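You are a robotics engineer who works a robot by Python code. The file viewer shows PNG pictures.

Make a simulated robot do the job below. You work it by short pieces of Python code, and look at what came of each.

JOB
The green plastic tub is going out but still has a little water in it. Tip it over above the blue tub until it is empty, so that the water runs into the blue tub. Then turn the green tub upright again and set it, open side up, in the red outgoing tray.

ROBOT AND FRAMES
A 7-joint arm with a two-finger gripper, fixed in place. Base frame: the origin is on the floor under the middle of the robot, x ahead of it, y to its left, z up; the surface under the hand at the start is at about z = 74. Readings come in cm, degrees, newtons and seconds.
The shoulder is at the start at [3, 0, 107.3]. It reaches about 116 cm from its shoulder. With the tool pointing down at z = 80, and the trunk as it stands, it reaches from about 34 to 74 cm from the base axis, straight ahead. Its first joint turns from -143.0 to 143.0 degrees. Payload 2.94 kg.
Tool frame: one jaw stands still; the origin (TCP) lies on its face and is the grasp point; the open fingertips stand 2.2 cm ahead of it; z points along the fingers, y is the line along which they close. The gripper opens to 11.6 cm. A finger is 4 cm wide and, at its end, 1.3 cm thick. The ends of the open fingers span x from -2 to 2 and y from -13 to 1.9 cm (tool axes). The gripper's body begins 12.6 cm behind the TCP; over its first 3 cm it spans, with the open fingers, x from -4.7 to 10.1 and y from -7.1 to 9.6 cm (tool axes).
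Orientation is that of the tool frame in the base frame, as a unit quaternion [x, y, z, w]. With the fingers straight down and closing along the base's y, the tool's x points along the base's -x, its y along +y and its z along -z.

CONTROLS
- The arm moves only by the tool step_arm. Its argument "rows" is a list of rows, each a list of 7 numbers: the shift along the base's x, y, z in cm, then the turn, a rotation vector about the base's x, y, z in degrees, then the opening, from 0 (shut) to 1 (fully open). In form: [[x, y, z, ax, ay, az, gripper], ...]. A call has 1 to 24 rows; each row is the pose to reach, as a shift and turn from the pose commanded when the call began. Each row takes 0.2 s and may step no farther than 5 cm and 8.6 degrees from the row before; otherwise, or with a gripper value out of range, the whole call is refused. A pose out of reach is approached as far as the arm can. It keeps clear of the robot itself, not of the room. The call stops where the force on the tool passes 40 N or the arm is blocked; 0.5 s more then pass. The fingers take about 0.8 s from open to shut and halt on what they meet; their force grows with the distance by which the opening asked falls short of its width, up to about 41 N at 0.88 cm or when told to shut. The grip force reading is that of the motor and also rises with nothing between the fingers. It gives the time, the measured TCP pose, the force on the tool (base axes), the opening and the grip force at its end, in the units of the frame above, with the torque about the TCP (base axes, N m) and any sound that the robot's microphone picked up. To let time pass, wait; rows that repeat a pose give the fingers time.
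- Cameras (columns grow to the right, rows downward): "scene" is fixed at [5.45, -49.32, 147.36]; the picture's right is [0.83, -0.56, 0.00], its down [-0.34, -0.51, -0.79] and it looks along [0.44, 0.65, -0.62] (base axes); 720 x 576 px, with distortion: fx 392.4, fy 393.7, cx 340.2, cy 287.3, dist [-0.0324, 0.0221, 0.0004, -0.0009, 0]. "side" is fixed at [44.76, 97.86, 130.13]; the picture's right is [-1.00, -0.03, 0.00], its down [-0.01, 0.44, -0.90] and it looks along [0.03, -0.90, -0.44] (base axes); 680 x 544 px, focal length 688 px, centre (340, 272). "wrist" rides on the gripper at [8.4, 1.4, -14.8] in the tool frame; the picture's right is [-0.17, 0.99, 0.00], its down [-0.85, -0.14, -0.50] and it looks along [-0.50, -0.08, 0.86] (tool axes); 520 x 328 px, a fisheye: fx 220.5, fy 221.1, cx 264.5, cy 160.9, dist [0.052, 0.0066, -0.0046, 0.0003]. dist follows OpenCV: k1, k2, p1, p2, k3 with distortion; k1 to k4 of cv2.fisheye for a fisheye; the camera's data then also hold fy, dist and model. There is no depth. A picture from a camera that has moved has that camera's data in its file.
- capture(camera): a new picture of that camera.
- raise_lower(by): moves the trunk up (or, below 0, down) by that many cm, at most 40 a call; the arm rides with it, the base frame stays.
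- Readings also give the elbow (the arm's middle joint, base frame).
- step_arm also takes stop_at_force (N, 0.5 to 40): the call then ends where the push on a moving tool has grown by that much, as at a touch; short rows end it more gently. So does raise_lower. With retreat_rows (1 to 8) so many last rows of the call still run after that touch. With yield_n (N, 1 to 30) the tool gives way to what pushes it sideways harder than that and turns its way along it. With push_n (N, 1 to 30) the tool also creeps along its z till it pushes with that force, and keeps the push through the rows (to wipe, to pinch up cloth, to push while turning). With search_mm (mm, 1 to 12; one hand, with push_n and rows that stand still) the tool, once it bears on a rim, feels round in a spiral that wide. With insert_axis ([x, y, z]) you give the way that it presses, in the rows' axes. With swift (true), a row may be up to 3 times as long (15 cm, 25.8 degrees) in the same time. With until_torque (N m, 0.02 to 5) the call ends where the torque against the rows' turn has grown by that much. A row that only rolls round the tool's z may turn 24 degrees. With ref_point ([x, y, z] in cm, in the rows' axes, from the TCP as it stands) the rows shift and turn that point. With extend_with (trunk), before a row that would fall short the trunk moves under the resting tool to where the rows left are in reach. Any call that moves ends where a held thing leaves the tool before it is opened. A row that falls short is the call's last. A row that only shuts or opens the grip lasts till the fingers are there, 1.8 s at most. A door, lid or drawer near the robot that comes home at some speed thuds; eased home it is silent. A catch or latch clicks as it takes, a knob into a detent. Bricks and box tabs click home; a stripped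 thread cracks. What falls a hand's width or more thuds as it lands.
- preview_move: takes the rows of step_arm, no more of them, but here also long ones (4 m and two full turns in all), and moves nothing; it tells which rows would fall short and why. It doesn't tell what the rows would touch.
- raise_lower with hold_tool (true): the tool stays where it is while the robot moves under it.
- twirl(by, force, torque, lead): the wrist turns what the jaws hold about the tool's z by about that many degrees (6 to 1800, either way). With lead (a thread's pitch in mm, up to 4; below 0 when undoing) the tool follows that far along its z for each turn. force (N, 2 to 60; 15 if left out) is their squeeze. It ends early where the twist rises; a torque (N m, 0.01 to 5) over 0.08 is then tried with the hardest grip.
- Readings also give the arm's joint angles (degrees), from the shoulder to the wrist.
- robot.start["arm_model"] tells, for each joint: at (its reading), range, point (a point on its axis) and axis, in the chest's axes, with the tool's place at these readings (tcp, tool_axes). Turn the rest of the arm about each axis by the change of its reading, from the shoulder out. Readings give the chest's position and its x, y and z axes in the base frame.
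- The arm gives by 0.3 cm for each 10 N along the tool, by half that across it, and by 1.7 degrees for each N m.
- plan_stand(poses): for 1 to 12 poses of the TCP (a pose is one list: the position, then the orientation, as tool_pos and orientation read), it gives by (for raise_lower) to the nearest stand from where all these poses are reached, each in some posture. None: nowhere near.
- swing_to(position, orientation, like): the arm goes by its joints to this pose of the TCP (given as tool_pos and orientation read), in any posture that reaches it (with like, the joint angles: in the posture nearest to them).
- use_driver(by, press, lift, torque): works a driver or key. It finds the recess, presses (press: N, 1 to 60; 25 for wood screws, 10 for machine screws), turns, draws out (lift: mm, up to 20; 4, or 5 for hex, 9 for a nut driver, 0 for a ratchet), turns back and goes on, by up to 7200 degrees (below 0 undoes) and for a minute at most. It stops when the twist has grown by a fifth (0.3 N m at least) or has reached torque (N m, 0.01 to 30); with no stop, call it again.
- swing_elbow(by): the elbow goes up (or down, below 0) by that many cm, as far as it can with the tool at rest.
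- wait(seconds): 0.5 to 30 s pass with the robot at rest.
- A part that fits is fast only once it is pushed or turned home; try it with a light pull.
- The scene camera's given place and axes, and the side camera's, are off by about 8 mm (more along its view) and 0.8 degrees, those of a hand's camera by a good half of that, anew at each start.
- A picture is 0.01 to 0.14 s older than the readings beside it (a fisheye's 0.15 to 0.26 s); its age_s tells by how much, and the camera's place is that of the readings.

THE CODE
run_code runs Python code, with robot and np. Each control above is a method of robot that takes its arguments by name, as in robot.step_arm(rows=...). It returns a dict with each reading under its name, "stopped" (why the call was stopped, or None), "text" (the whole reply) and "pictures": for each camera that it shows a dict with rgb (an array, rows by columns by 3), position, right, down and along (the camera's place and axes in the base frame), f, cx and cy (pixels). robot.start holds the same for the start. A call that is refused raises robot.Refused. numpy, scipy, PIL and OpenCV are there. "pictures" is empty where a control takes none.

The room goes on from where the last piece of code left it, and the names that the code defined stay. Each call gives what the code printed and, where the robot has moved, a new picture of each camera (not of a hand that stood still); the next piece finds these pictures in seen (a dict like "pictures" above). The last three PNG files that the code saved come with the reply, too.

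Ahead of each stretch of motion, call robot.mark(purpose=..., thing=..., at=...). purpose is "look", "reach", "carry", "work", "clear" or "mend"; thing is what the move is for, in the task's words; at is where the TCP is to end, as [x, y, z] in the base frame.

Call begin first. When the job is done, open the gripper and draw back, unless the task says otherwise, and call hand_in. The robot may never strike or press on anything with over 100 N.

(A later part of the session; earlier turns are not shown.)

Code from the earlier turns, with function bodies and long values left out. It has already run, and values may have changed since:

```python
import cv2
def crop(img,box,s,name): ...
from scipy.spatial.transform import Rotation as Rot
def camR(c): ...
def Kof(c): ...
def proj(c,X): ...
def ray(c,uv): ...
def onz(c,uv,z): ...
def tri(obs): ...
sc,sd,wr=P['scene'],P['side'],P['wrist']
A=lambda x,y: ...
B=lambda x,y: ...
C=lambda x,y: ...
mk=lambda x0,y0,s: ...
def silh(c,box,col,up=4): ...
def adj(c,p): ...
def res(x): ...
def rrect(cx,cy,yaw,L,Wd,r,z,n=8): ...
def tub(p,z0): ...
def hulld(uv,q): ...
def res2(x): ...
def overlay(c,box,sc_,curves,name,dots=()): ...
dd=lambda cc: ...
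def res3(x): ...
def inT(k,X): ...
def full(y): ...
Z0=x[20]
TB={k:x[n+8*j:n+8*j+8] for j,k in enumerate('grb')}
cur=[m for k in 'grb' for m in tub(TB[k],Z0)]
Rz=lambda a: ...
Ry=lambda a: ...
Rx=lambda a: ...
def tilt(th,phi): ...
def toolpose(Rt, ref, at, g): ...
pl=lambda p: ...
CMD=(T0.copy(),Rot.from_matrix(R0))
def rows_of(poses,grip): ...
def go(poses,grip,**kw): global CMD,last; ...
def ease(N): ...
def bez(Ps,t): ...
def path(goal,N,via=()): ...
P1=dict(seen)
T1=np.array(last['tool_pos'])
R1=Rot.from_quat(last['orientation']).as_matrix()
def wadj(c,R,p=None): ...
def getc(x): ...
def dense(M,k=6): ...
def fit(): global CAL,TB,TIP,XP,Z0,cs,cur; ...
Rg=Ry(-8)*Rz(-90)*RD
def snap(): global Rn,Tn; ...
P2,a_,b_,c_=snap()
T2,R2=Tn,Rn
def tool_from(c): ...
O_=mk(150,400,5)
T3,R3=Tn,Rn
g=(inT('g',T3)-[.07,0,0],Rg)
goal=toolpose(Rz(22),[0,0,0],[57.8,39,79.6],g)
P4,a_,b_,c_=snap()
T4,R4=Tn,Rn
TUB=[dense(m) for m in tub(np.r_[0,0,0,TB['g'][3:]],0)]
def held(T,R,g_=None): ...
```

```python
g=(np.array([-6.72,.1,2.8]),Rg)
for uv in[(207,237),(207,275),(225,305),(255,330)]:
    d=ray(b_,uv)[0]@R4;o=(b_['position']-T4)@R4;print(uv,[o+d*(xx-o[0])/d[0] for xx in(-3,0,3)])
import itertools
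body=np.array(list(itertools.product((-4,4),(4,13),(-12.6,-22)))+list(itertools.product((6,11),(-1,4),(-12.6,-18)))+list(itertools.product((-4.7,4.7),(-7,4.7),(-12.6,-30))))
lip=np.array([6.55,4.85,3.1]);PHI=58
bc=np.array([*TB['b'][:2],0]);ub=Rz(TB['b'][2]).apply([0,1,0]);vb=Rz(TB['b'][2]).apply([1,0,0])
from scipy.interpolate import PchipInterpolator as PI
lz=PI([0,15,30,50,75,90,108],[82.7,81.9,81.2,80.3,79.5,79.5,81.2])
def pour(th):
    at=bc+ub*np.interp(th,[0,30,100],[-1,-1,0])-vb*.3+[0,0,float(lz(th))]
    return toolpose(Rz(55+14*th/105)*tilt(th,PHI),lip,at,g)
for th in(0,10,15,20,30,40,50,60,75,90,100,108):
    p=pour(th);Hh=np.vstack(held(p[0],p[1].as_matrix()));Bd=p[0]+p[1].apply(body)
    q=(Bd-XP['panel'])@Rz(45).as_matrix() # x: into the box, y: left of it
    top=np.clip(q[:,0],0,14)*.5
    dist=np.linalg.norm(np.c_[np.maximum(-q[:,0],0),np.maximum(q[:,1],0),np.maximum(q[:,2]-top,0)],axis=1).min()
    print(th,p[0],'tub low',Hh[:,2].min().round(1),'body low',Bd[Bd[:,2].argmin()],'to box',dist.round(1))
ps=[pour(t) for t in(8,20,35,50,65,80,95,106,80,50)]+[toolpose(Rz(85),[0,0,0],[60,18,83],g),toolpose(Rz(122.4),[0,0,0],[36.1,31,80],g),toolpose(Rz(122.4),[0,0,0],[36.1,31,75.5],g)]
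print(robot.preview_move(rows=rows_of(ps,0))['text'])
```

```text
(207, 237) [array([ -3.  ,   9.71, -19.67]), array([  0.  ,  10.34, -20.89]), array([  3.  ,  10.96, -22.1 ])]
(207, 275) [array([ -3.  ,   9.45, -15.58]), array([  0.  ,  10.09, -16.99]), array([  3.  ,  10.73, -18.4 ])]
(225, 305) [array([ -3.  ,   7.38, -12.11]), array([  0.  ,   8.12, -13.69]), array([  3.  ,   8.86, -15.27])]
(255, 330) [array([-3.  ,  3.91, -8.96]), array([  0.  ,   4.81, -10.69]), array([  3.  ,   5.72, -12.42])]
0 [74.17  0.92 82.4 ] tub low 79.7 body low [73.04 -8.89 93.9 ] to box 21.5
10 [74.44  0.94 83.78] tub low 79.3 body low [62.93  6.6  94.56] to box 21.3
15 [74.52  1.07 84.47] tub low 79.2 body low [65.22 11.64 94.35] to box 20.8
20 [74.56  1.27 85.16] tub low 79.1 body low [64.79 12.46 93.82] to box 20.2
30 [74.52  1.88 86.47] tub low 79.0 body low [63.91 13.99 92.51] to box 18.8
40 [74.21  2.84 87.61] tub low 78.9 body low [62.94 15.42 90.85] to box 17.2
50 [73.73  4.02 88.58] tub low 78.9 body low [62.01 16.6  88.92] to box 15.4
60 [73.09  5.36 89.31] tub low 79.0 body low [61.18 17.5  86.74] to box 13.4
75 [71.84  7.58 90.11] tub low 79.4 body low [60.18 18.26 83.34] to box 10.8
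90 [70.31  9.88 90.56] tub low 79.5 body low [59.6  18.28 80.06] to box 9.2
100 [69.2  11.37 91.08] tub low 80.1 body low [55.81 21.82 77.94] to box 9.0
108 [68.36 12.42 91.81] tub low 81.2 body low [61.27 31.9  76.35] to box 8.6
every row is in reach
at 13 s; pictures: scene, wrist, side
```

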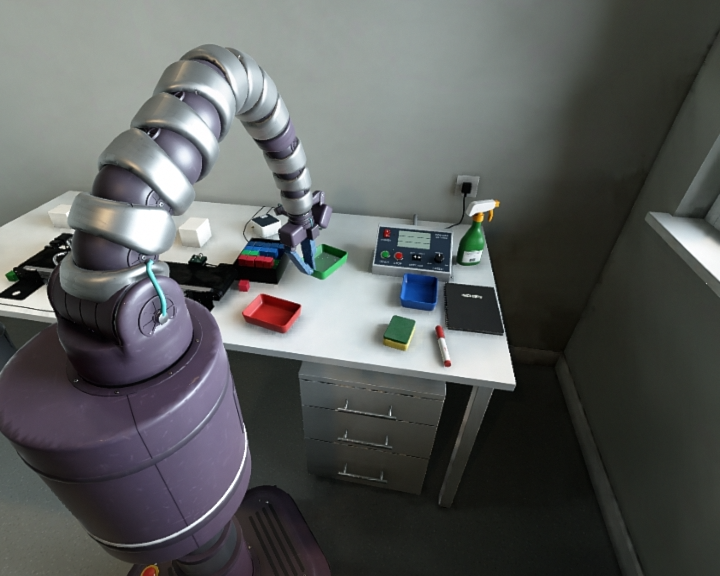

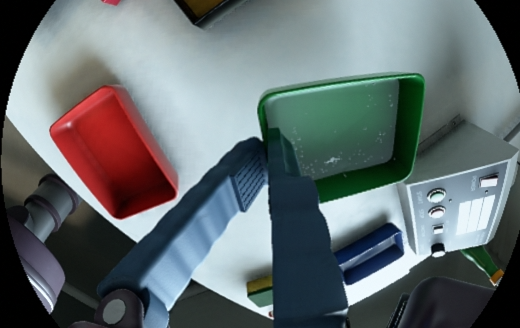

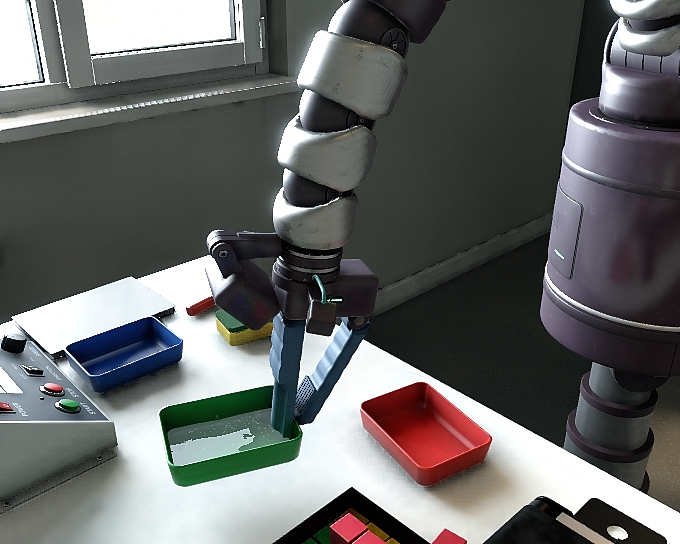

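```python
def mj(N): t=np.arange(1,N+1)/N; return .5*(t**3*(10-15*t+6*t*t))+.5*t*t*(3-2*t)
def tubR(p): return p[1]*g[1].inv()
def tubpt(p,ref): return p[0]+tubR(p).apply(np.array(ref)-g[0])
l0=tubpt(CMD,lip);pe=pour(8);l1=tubpt(pe,lip)
ps=[toolpose(Rz(22+(55+14*8/105-22)*t)*tilt(8*np.clip((t-.65)/.35,0,1)**2,PHI),lip,bez([l0,[64,24,83.2],l1],t),g) for t in mj(24)]
robot.mark(purpose='carry',thing='green plastic tub',at=list(map(float,pe[0])))
go(ps,0)
P5,a_,b_,c_=snap();T5,R5=Tn,Rn
def views():
    lp=tubpt((Tn,Rot.from_matrix(Rn)),lip);ln=[np.array([lp,[lp[0],lp[1],Z0]])]
    overlay(c_,(200,0,520,240),4,cur[4:5]+ln,'a.png');overlay(b_,(30,220,250,410),5,cur[4:5]+ln,'b.png');overlay(a_,(360,220,500,340),7,cur[4:5]+ln,'c.png')
views()
```

```text
clock: 18.3
tool_pos: [74.41, 0.73, 83.72]
orientation: [0.286, 0.956, 0.014, 0.068]
contact_force: [-1.0, 0.3, -1.5]
wrist_torque: [-0.03, 0.04, 0.01]
width: 0.29
gripper_force: 37.7
joint angles: [-16.9, 26.7, 11.6, 8.8, -4.4, 18.7, 29.2]
elbow: [50.98, 2.11, 126.58]
joints allow a turn about the tool's z of: [150.0, -220.0]
trunk travel left (down, up): [-25.1, 23.9]
chest position: [0.28, 0.03, 115.64]
chest axes: [[1.0, 0.0, -0.0025], [0.0, 1.0, -0.0001], [0.0025, 0.0001, 1.0]]
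err [ 0.01 -0.18  0.22] [-0.08 -0.22  0.14]
at 19 s; pictures: scene, wrist, side, a.png, b.png, c.png
```

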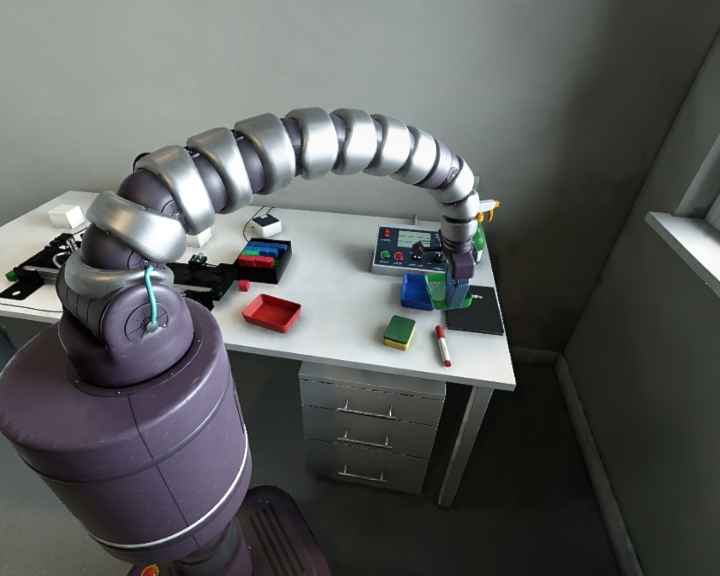

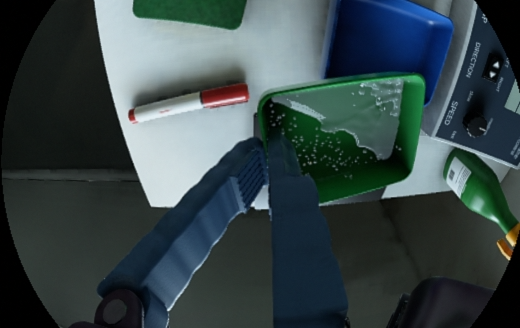

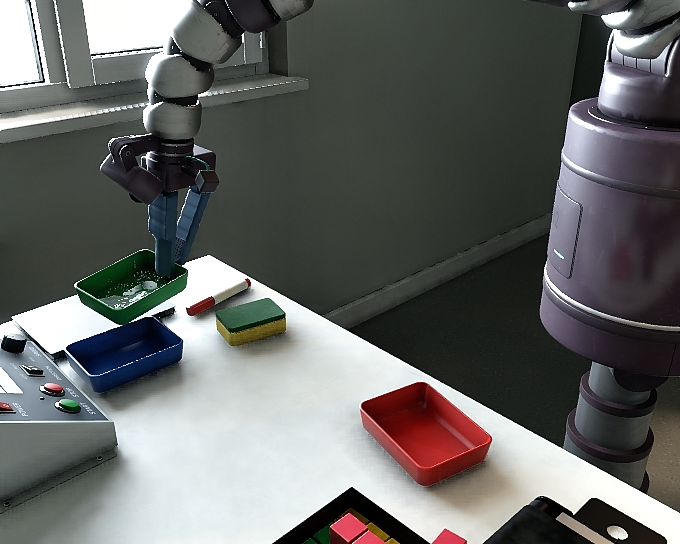

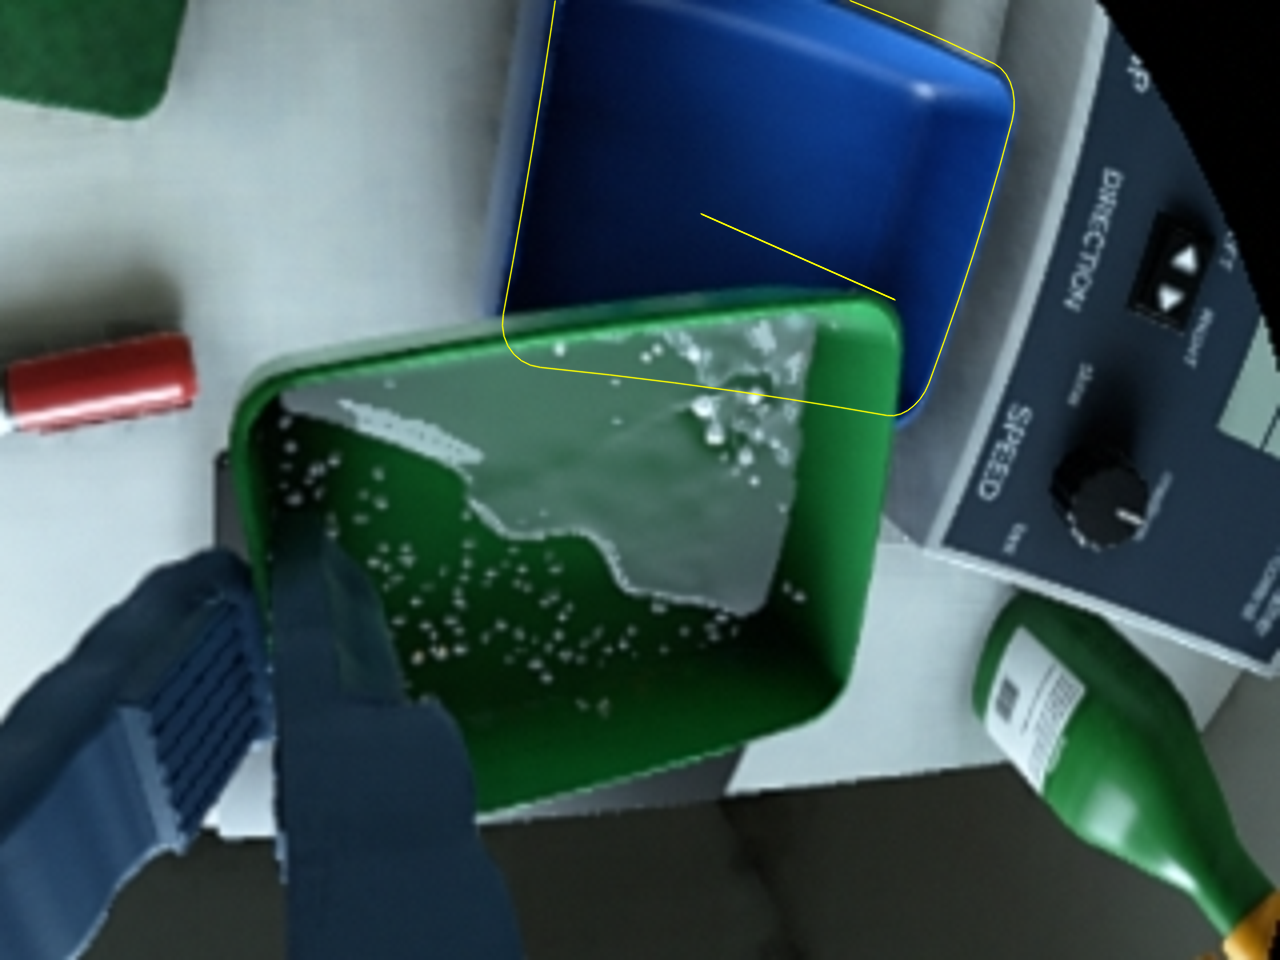

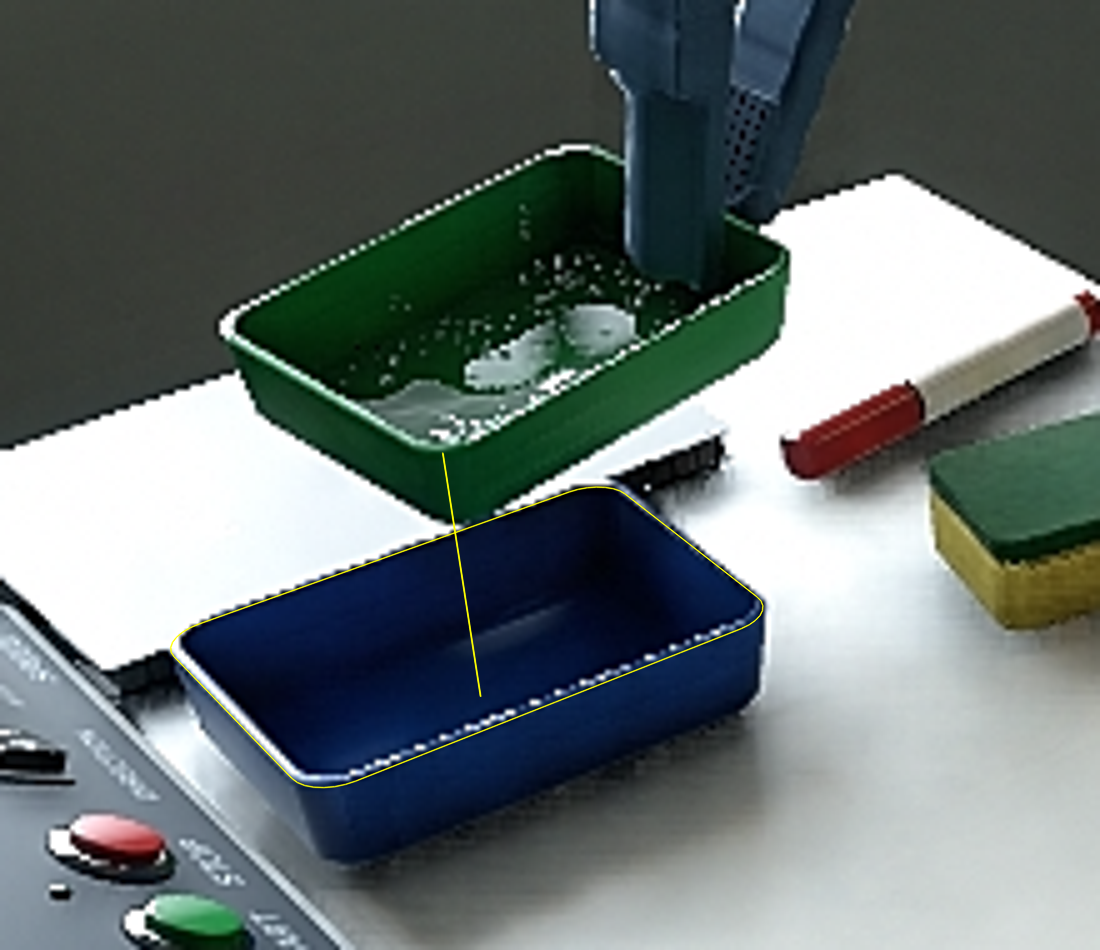

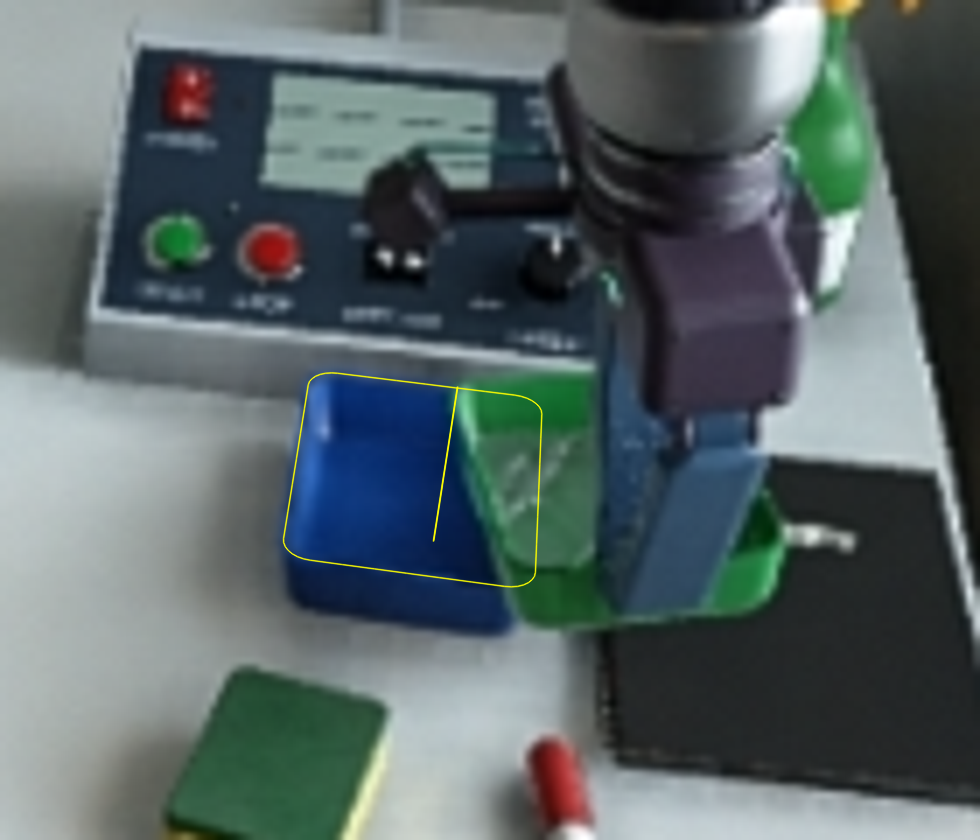

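```python
lz=PI([0,8,15,30,50,75,90,108],[82.7,82.2,81.6,80.7,79.9,79.2,79.3,81.4])
def pour(th):
    at=bc+ub*np.interp(th,[8,30,100],[-1,-.5,0])-vb*.3+[0,0,float(lz(th))]
    return toolpose(Rz(55+14*th/105)*tilt(th,PHI),lip,at,g)
w=np.r_[.5,1,np.linspace(1.2,.9,8),np.linspace(.9,1.2,12),.9,.4];ths=8+np.cumsum(w)/w.sum()*44
robot.mark(purpose='work',thing='green plastic tub',at=list(map(float,pour(52)[0])))
go([pour(t) for t in ths],0)
P6,a_,b_,c_=snap();views()
```

```text
clock: 24.9
tool_pos: [73.41, 4.32, 88.38]
orientation: [0.195, 0.891, -0.256, 0.321]
contact_force: [1.0, 0.0, -0.7]
wrist_torque: [-0.01, 0.03, -0.05]
width: 0.29
gripper_force: 37.6
joint angles: [-40.9, 24.4, 14.5, 15.9, -80.8, 16.7, 97.8]
elbow: [44.56, 18.81, 126.48]
joints allow a turn about the tool's z of: [110.0, -270.0]
trunk travel left (down, up): [-25.1, 23.9]
chest position: [0.33, 0.03, 115.76]
chest axes: [[1.0, 0.0, -0.0023], [0.0, 1.0, -0.0011], [0.0023, 0.0011, 1.0]]
err [ 0.03 -0.2   0.02] [-0.33 -0.18  0.09]
at 26 s; pictures: scene, wrist, side, a.png, b.png, c.png
```

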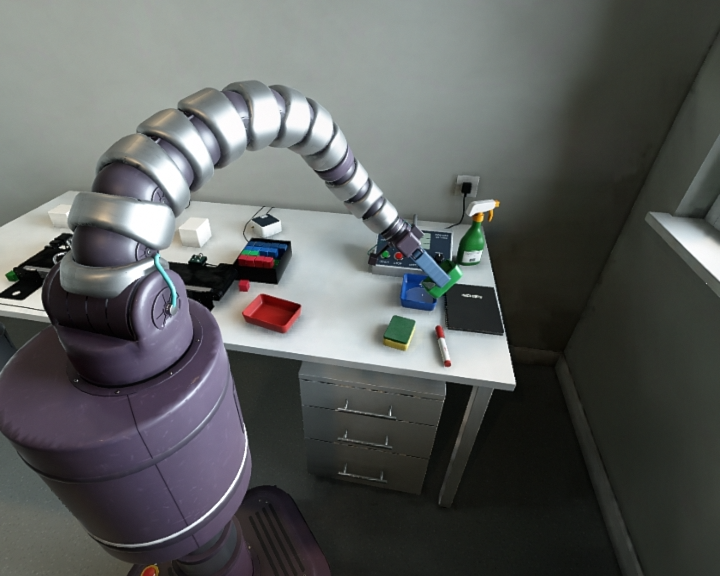

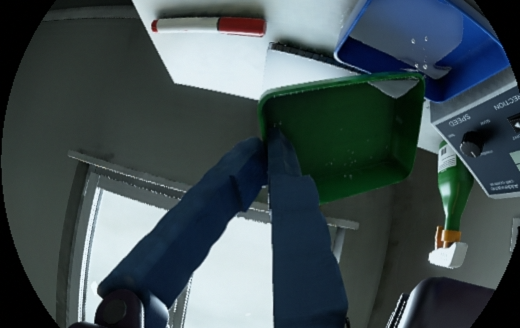

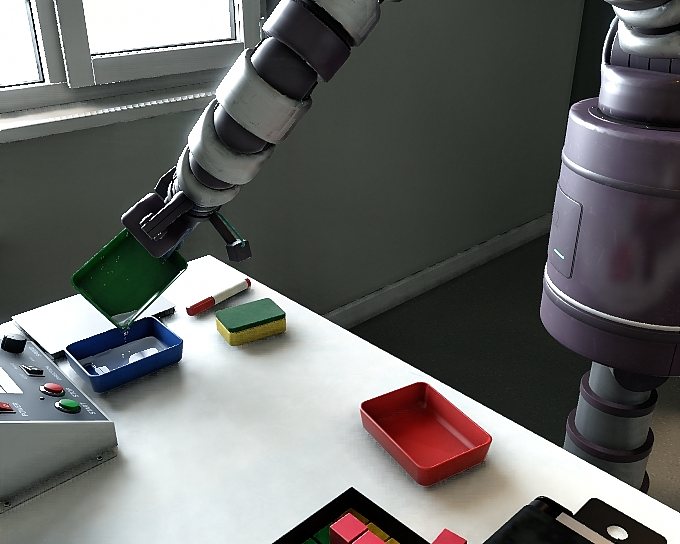

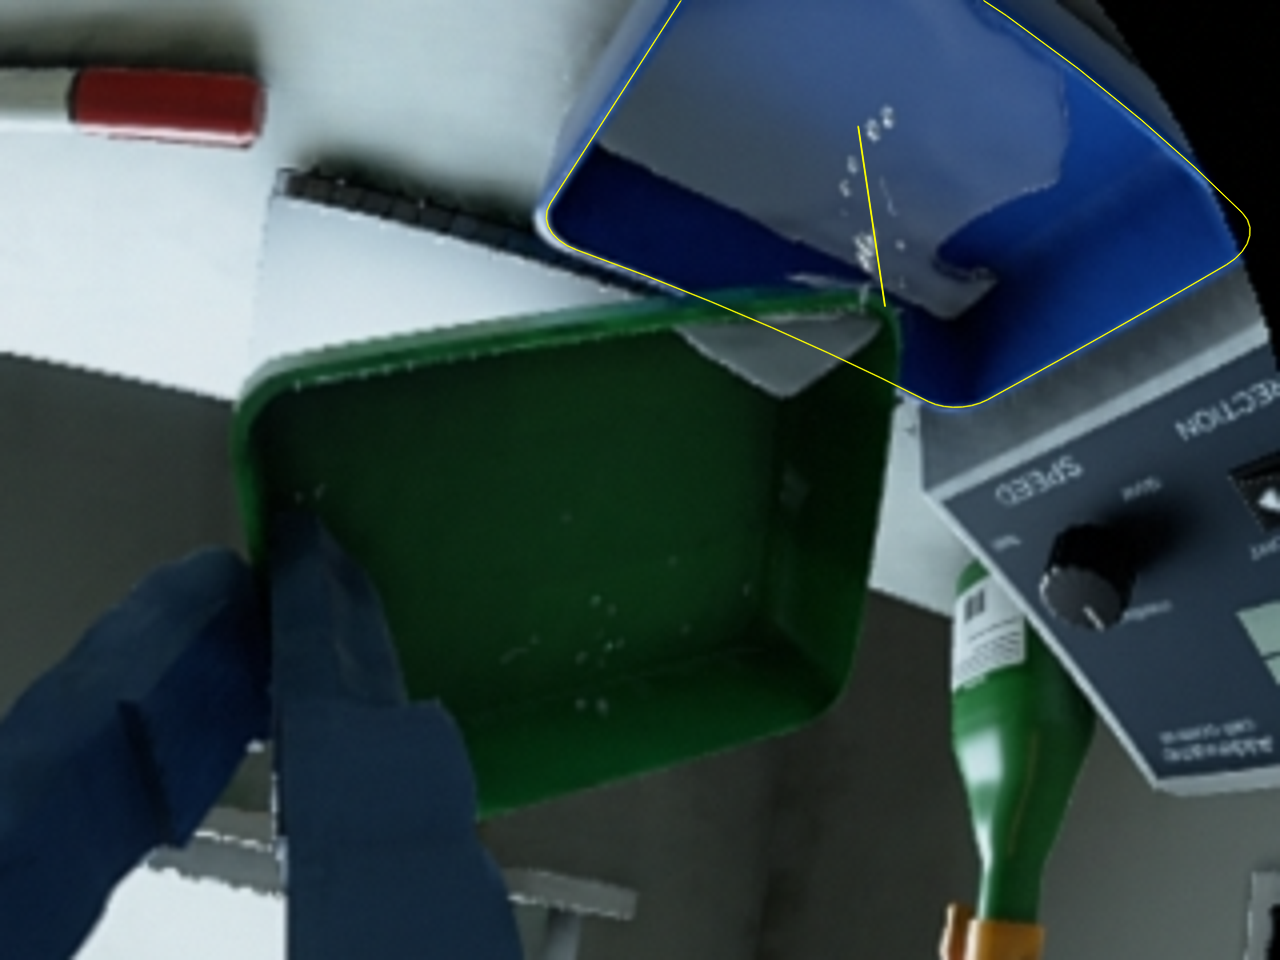

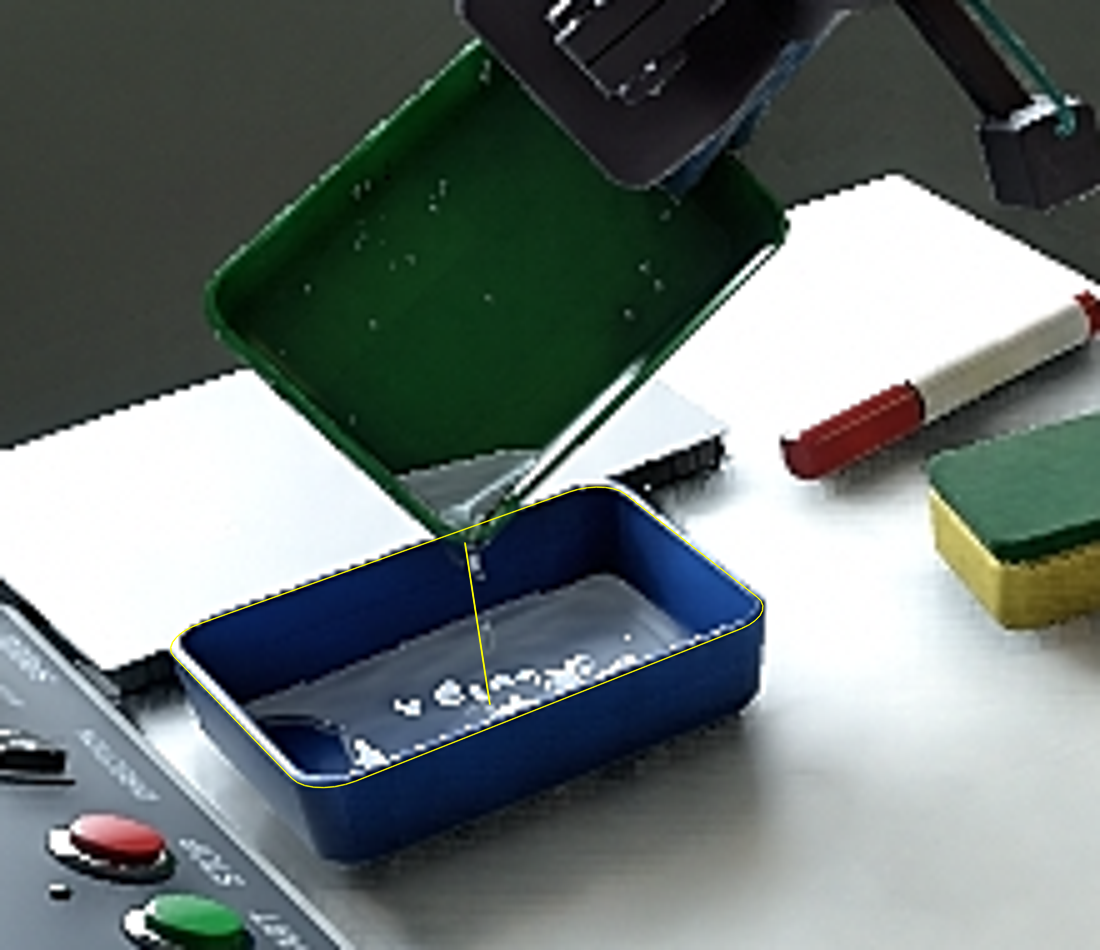

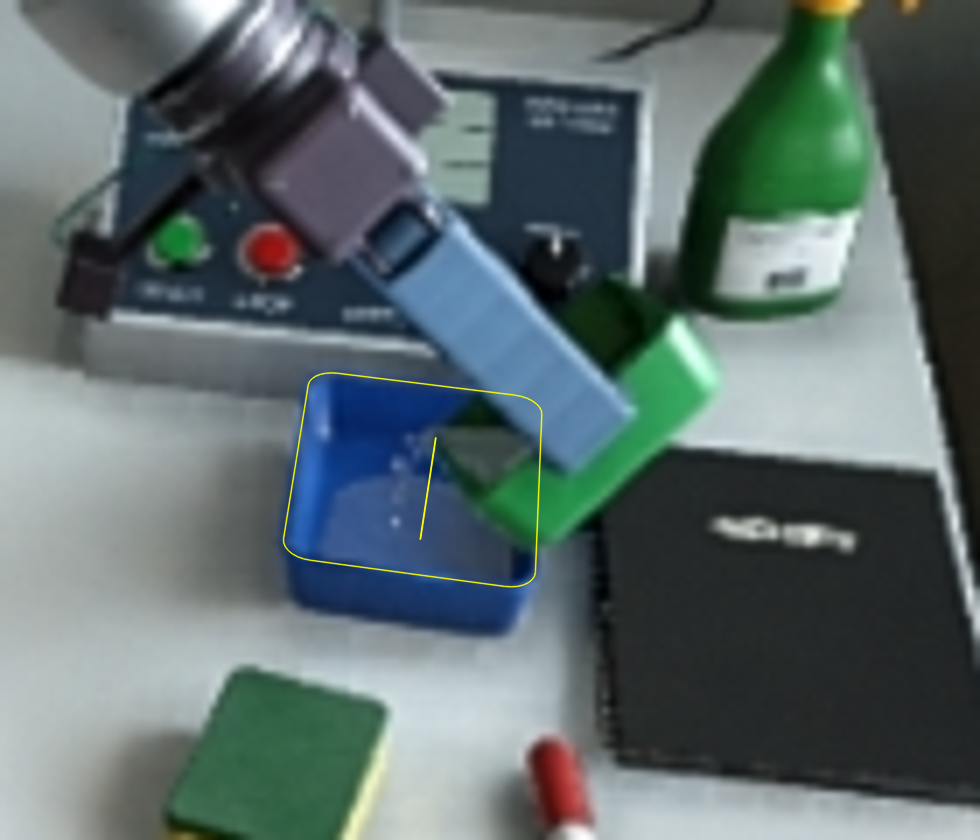

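```python
w=np.r_[.4,.8,np.ones(17),.8,.5,.25];ths=52+np.cumsum(w)/w.sum()*51
ps=[pour(t) for t in ths]
t=robot.preview_move(rows=rows_of(ps,0))['text'];print(t)
if t.startswith('every'):
    robot.mark(purpose='work',thing='green plastic tub',at=list(map(float,ps[-1][0])))
    go(ps,0);last=robot.wait(seconds=2.5);print(last['text'])
    P7,a_,b_,c_=snap();views()
    crop((255*(c_['rgb']/255.)**.6).astype(np.uint8),(230,0,520,220),4,'a.png')
```

```text
every row is in reach
clock: 33.2
tool_pos: [68.81, 11.54, 91.43]
orientation: [0.073, 0.647, -0.485, 0.584]
contact_force: [0.1, 1.1, 0.1]
wrist_torque: [0.01, 0.04, -0.03]
width: 0.29
gripper_force: 37.8
joint angles: [-48.4, 34.4, 4.1, 12.8, -96.0, 31.6, 121.3]
elbow: [36.38, 31.38, 106.33]
joints allow a turn about the tool's z of: [60.0, -290.0]
trunk travel left (down, up): [-25.1, 23.9]
chest position: [0.17, 0.14, 115.8]
chest axes: [[1.0, 0.0, -0.002], [0.0, 1.0, -0.0016], [0.002, 0.0016, 1.0]]
err [-0.08 -0.23  0.03] [-0.05 -0.07  0.27]
clock: 35.7
tool_pos: [68.81, 11.53, 91.43]
orientation: [0.073, 0.647, -0.486, 0.583]
contact_force: [-0.1, 0.0, -0.7]
mean force: [0.1, 0.02, -0.53]
wrist_torque: [0.0, 0.01, 0.02]
width: 0.29
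gripper_force: 37.7
joint angles: [-48.4, 34.4, 4.1, 12.8, -96.0, 31.6, 121.4]
elbow: [36.42, 31.53, 106.46]
trunk travel left (down, up): [-25.1, 23.9]
chest position: [0.16, 0.13, 115.8]
chest axes: [[1.0, 0.0, -0.0019], [0.0, 1.0, -0.0016], [0.0019, 0.0016, 1.0]]
at 36 s; pictures: scene, wrist, side, b.png, c.png, a.png
```

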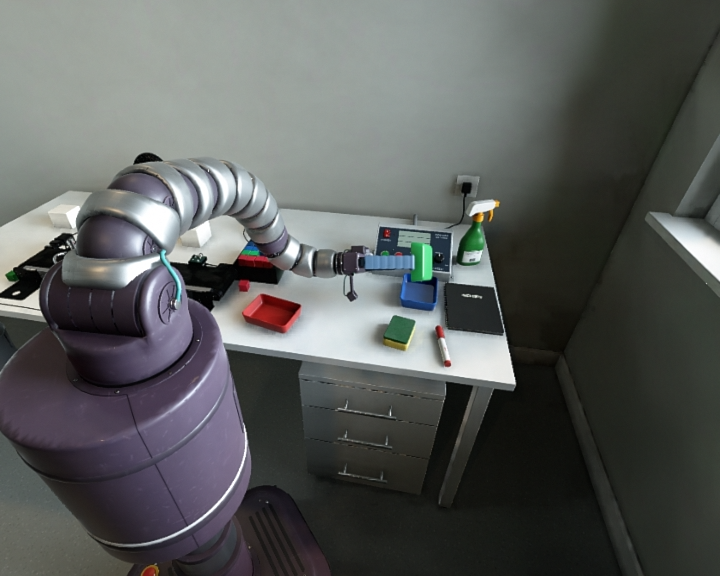

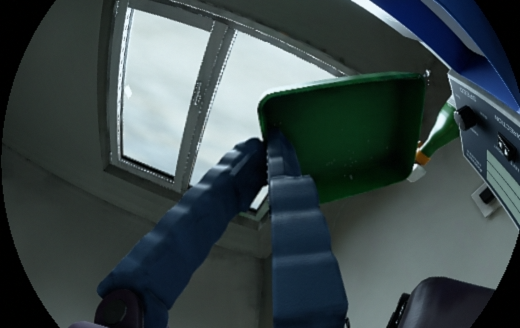

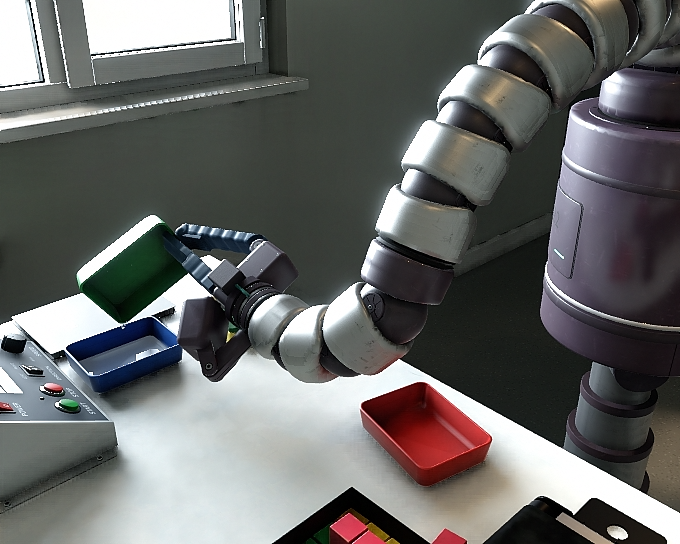

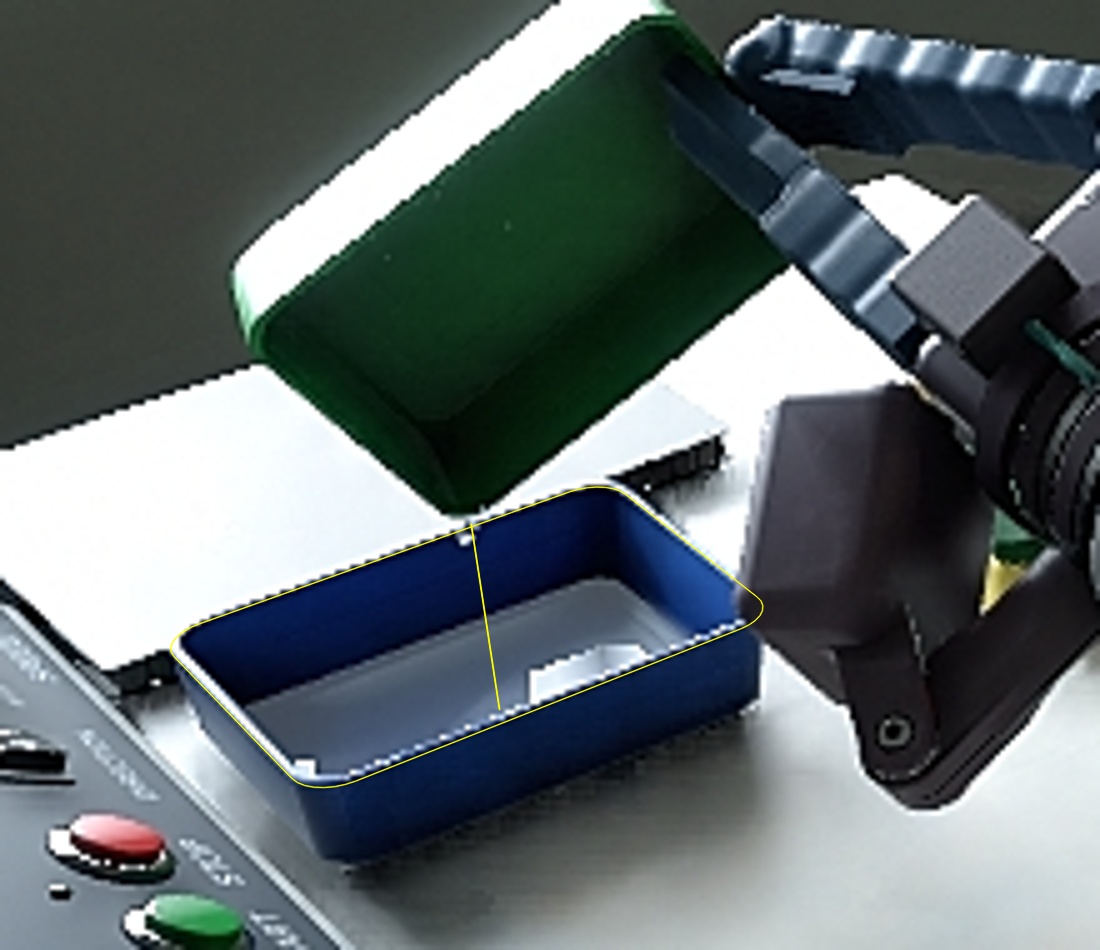

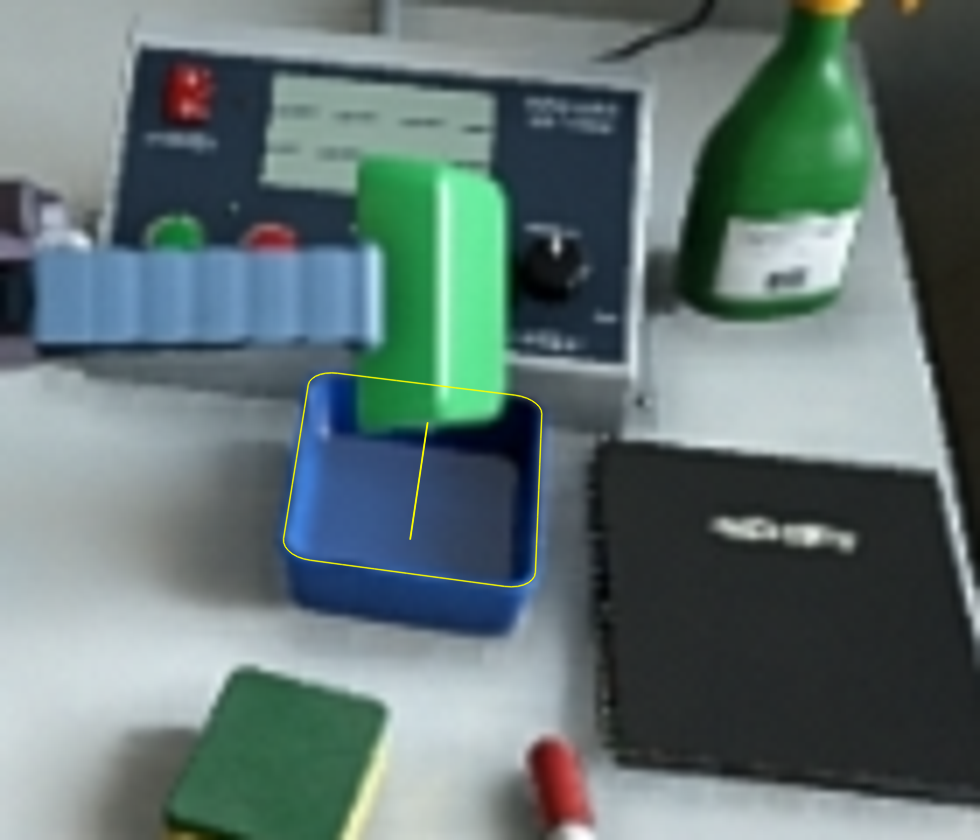

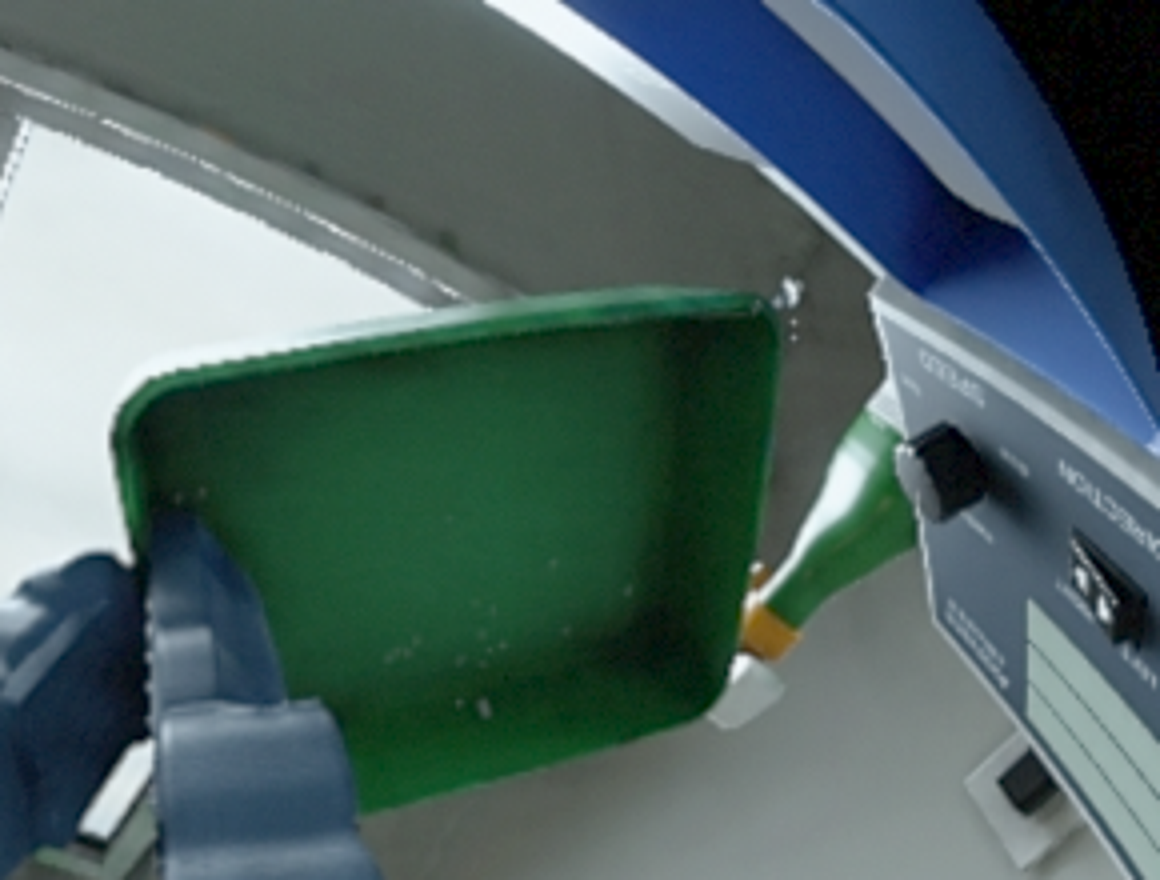

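```python
last=robot.wait(seconds=2.5)
P8,a_,b_,c_=snap()
crop((255*(c_['rgb']/255.)**.6).astype(np.uint8),(230,0,520,220),4,'a.png');crop(b_['rgb'],(30,220,250,410),5,'b.png')
```

```text
at 38 s; pictures: scene, wrist, side, a.png, b.png
```

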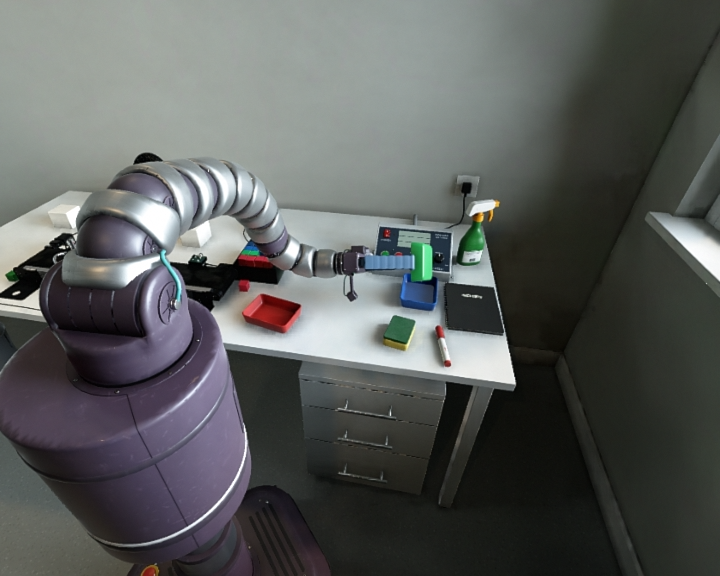

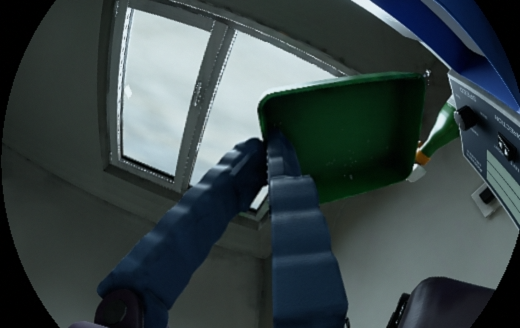

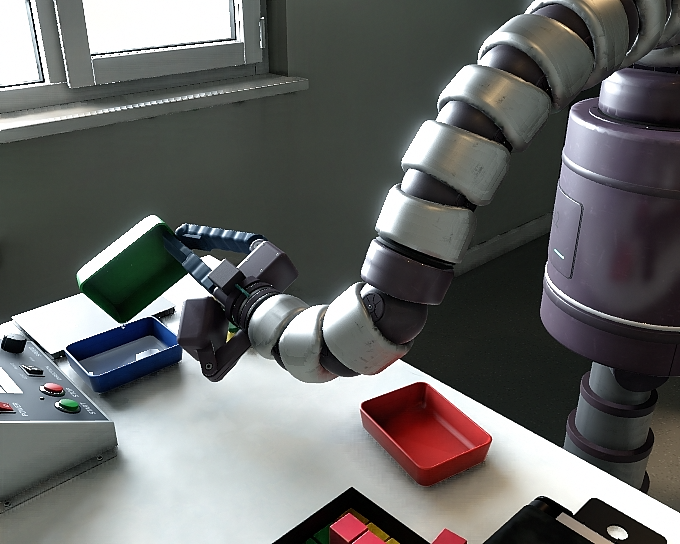

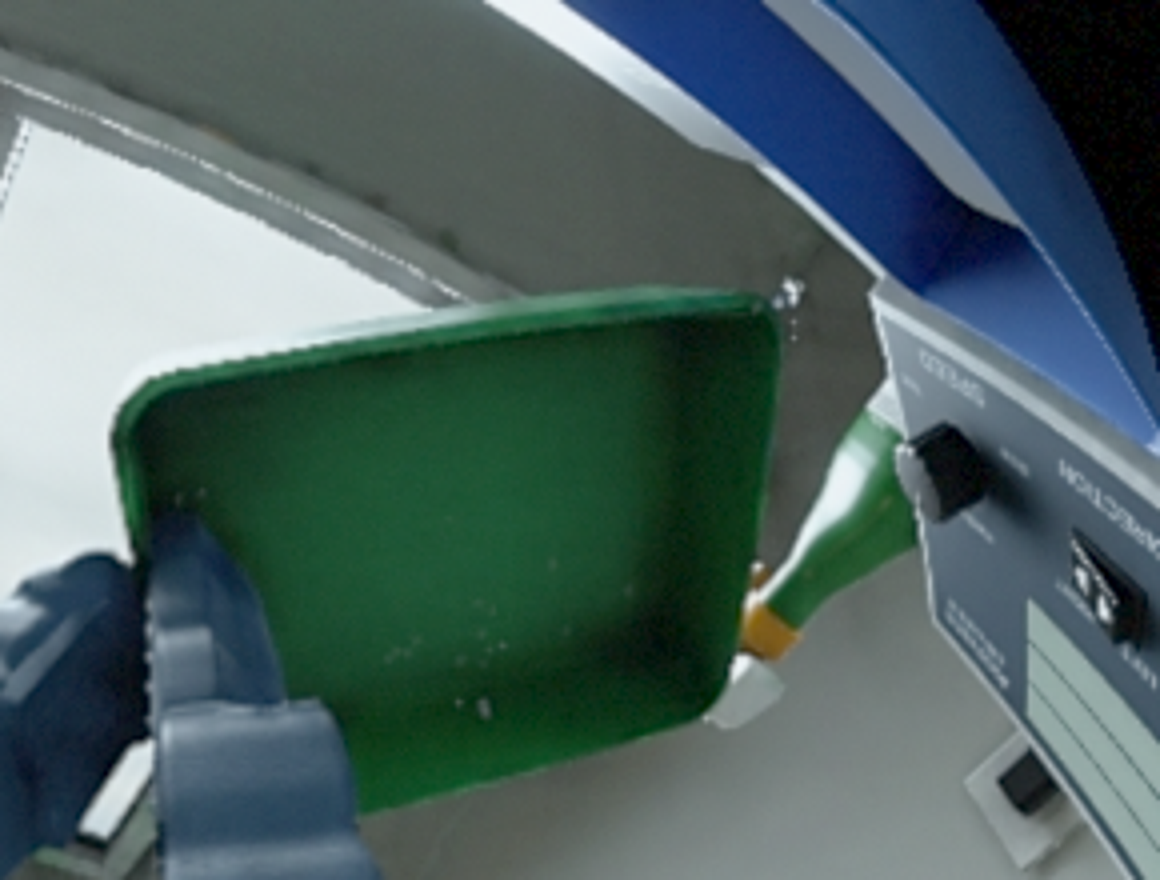

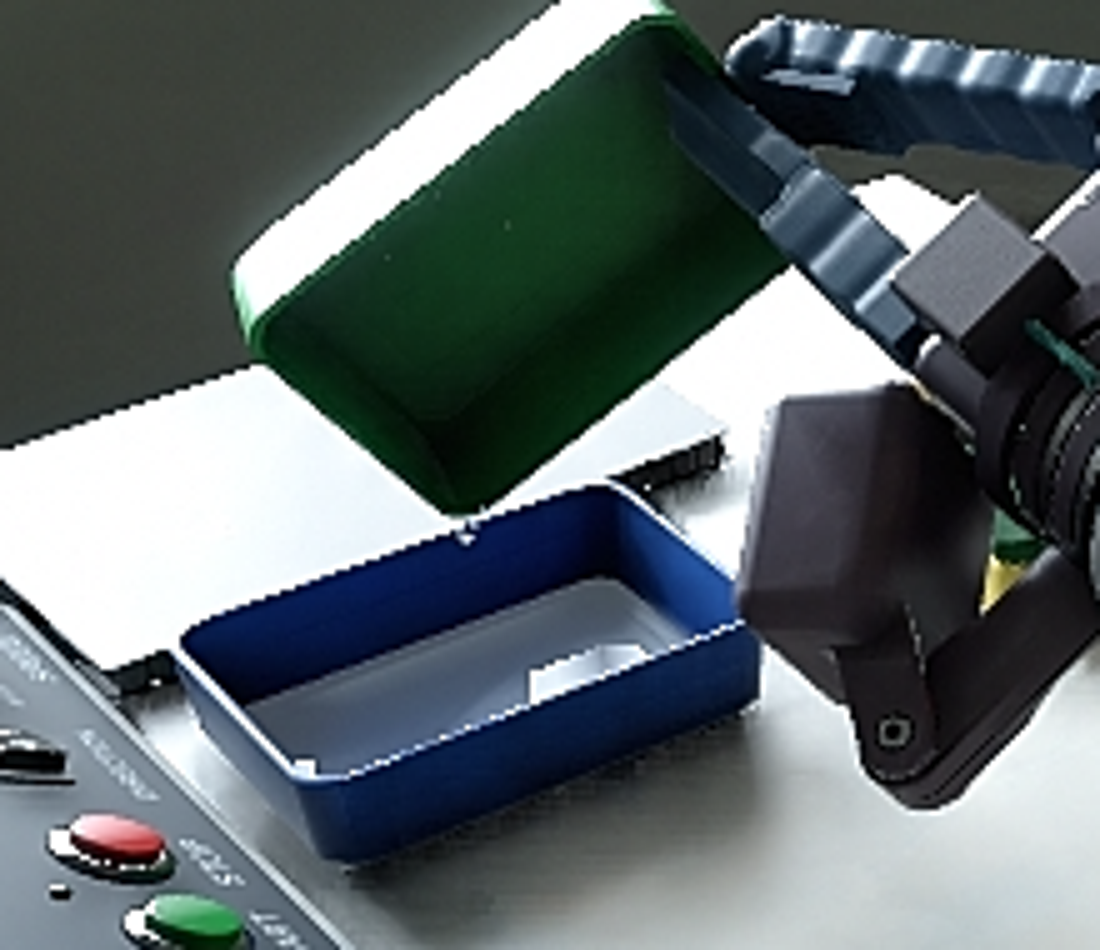

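```python
OFF=np.array([.03,-.2,0])
ss=lambda t:(lambda u:u*u*(3-2*u))(np.clip(t,0,1))
psiR=TB['r'][2]+180-.15
pe=toolpose(Rz(psiR),[0,0,0],np.array([*TB['r'][:2],78.9])-OFF,g)
l0=tubpt(CMD,lip);l1=tubpt(pe,lip);psi0=55+14*103/105
ps=[]
for i in range(1,25):
    th=103*(1-ss(i/21));t=ss((i-7)/17)
    at=l0+(l1-l0)*t+[0,0,2.6*np.sin(np.pi*i/24)**2]
    ps.append(toolpose(Rz(psi0+(psiR-psi0)*ss((i-8)/16))*tilt(th,PHI),lip,at,g))
al=[CMD]+ps
st=np.array([[np.linalg.norm(b[0]-a[0]),np.degrees((b[1]*a[1].inv()).magnitude()),np.vstack(held(b[0],b[1].as_matrix()))[:,2].min()] for a,b in zip(al,al[1:])]);print(st.T)
t=robot.preview_move(rows=rows_of(ps,0))['text'];print(t)
if t.startswith('every') and st[:,0].max()<5 and st[:,1].max()<8.6:
    robot.mark(purpose='carry',thing='green plastic tub',at=list(map(float,pe[0])))
    go(ps,0)
    P9,a_,b_,c_=snap();T9,R9=Tn,Rn
    cv=cur[2:3]+held(Tn,Rn)
    overlay(c_,(200,40,450,240),5,cv,'a.png');overlay(b_,(340,340,520,500),7,cv,'b.png');overlay(a_,(225,260,325,345),10,cv,'c.png')
```

```text
[[ 0.15  0.42  0.65  0.85  1.    1.11  1.19  0.84  0.78  1.24  1.75  2.24
   2.7   3.11  3.46  3.71  3.84  3.82  3.64  3.3   2.8   2.17  1.41  0.5 ]
 [ 0.68  1.95  3.08  4.08  4.95  5.68  6.28  6.75  7.11  7.48  7.81  8.05
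   8.16  8.13  7.93  7.57  7.03  6.33  5.47  4.5   3.49  2.64  1.7   0.6 ]
 [80.61 80.74 80.94 81.21 81.52 81.86 82.16 82.13 82.06 81.96 81.82 81.63
  81.41 81.15 80.87 80.57 80.27 79.97 79.7  79.46 79.26 79.12 79.03 79.  ]]
every row is in reach
clock: 43.4
tool_pos: [39.56, 25.47, 81.78]
orientation: [-0.276, 0.958, 0.069, -0.021]
contact_force: [-0.5, -0.7, -0.6]
wrist_torque: [-0.04, -0.04, 0.03]
width: 0.29
gripper_force: 37.6
joint angles: [-42.6, 16.5, 24.4, 27.7, -61.0, 8.5, 29.9]
elbow: [38.94, 11.55, 132.01]
joints allow a turn about the tool's z of: [220.0, -200.0]
trunk travel left (down, up): [-25.1, 23.9]
chest position: [0.16, 0.11, 115.58]
chest axes: [[1.0, 0.0, -0.0017], [0.0, 1.0, -0.0009], [0.0017, 0.0009, 1.0]]
err [-0.06 -0.    0.08] [ 0.17  0.25 -0.15]
at 43 s; pictures: scene, wrist, side, a.png, b.png, c.png
```

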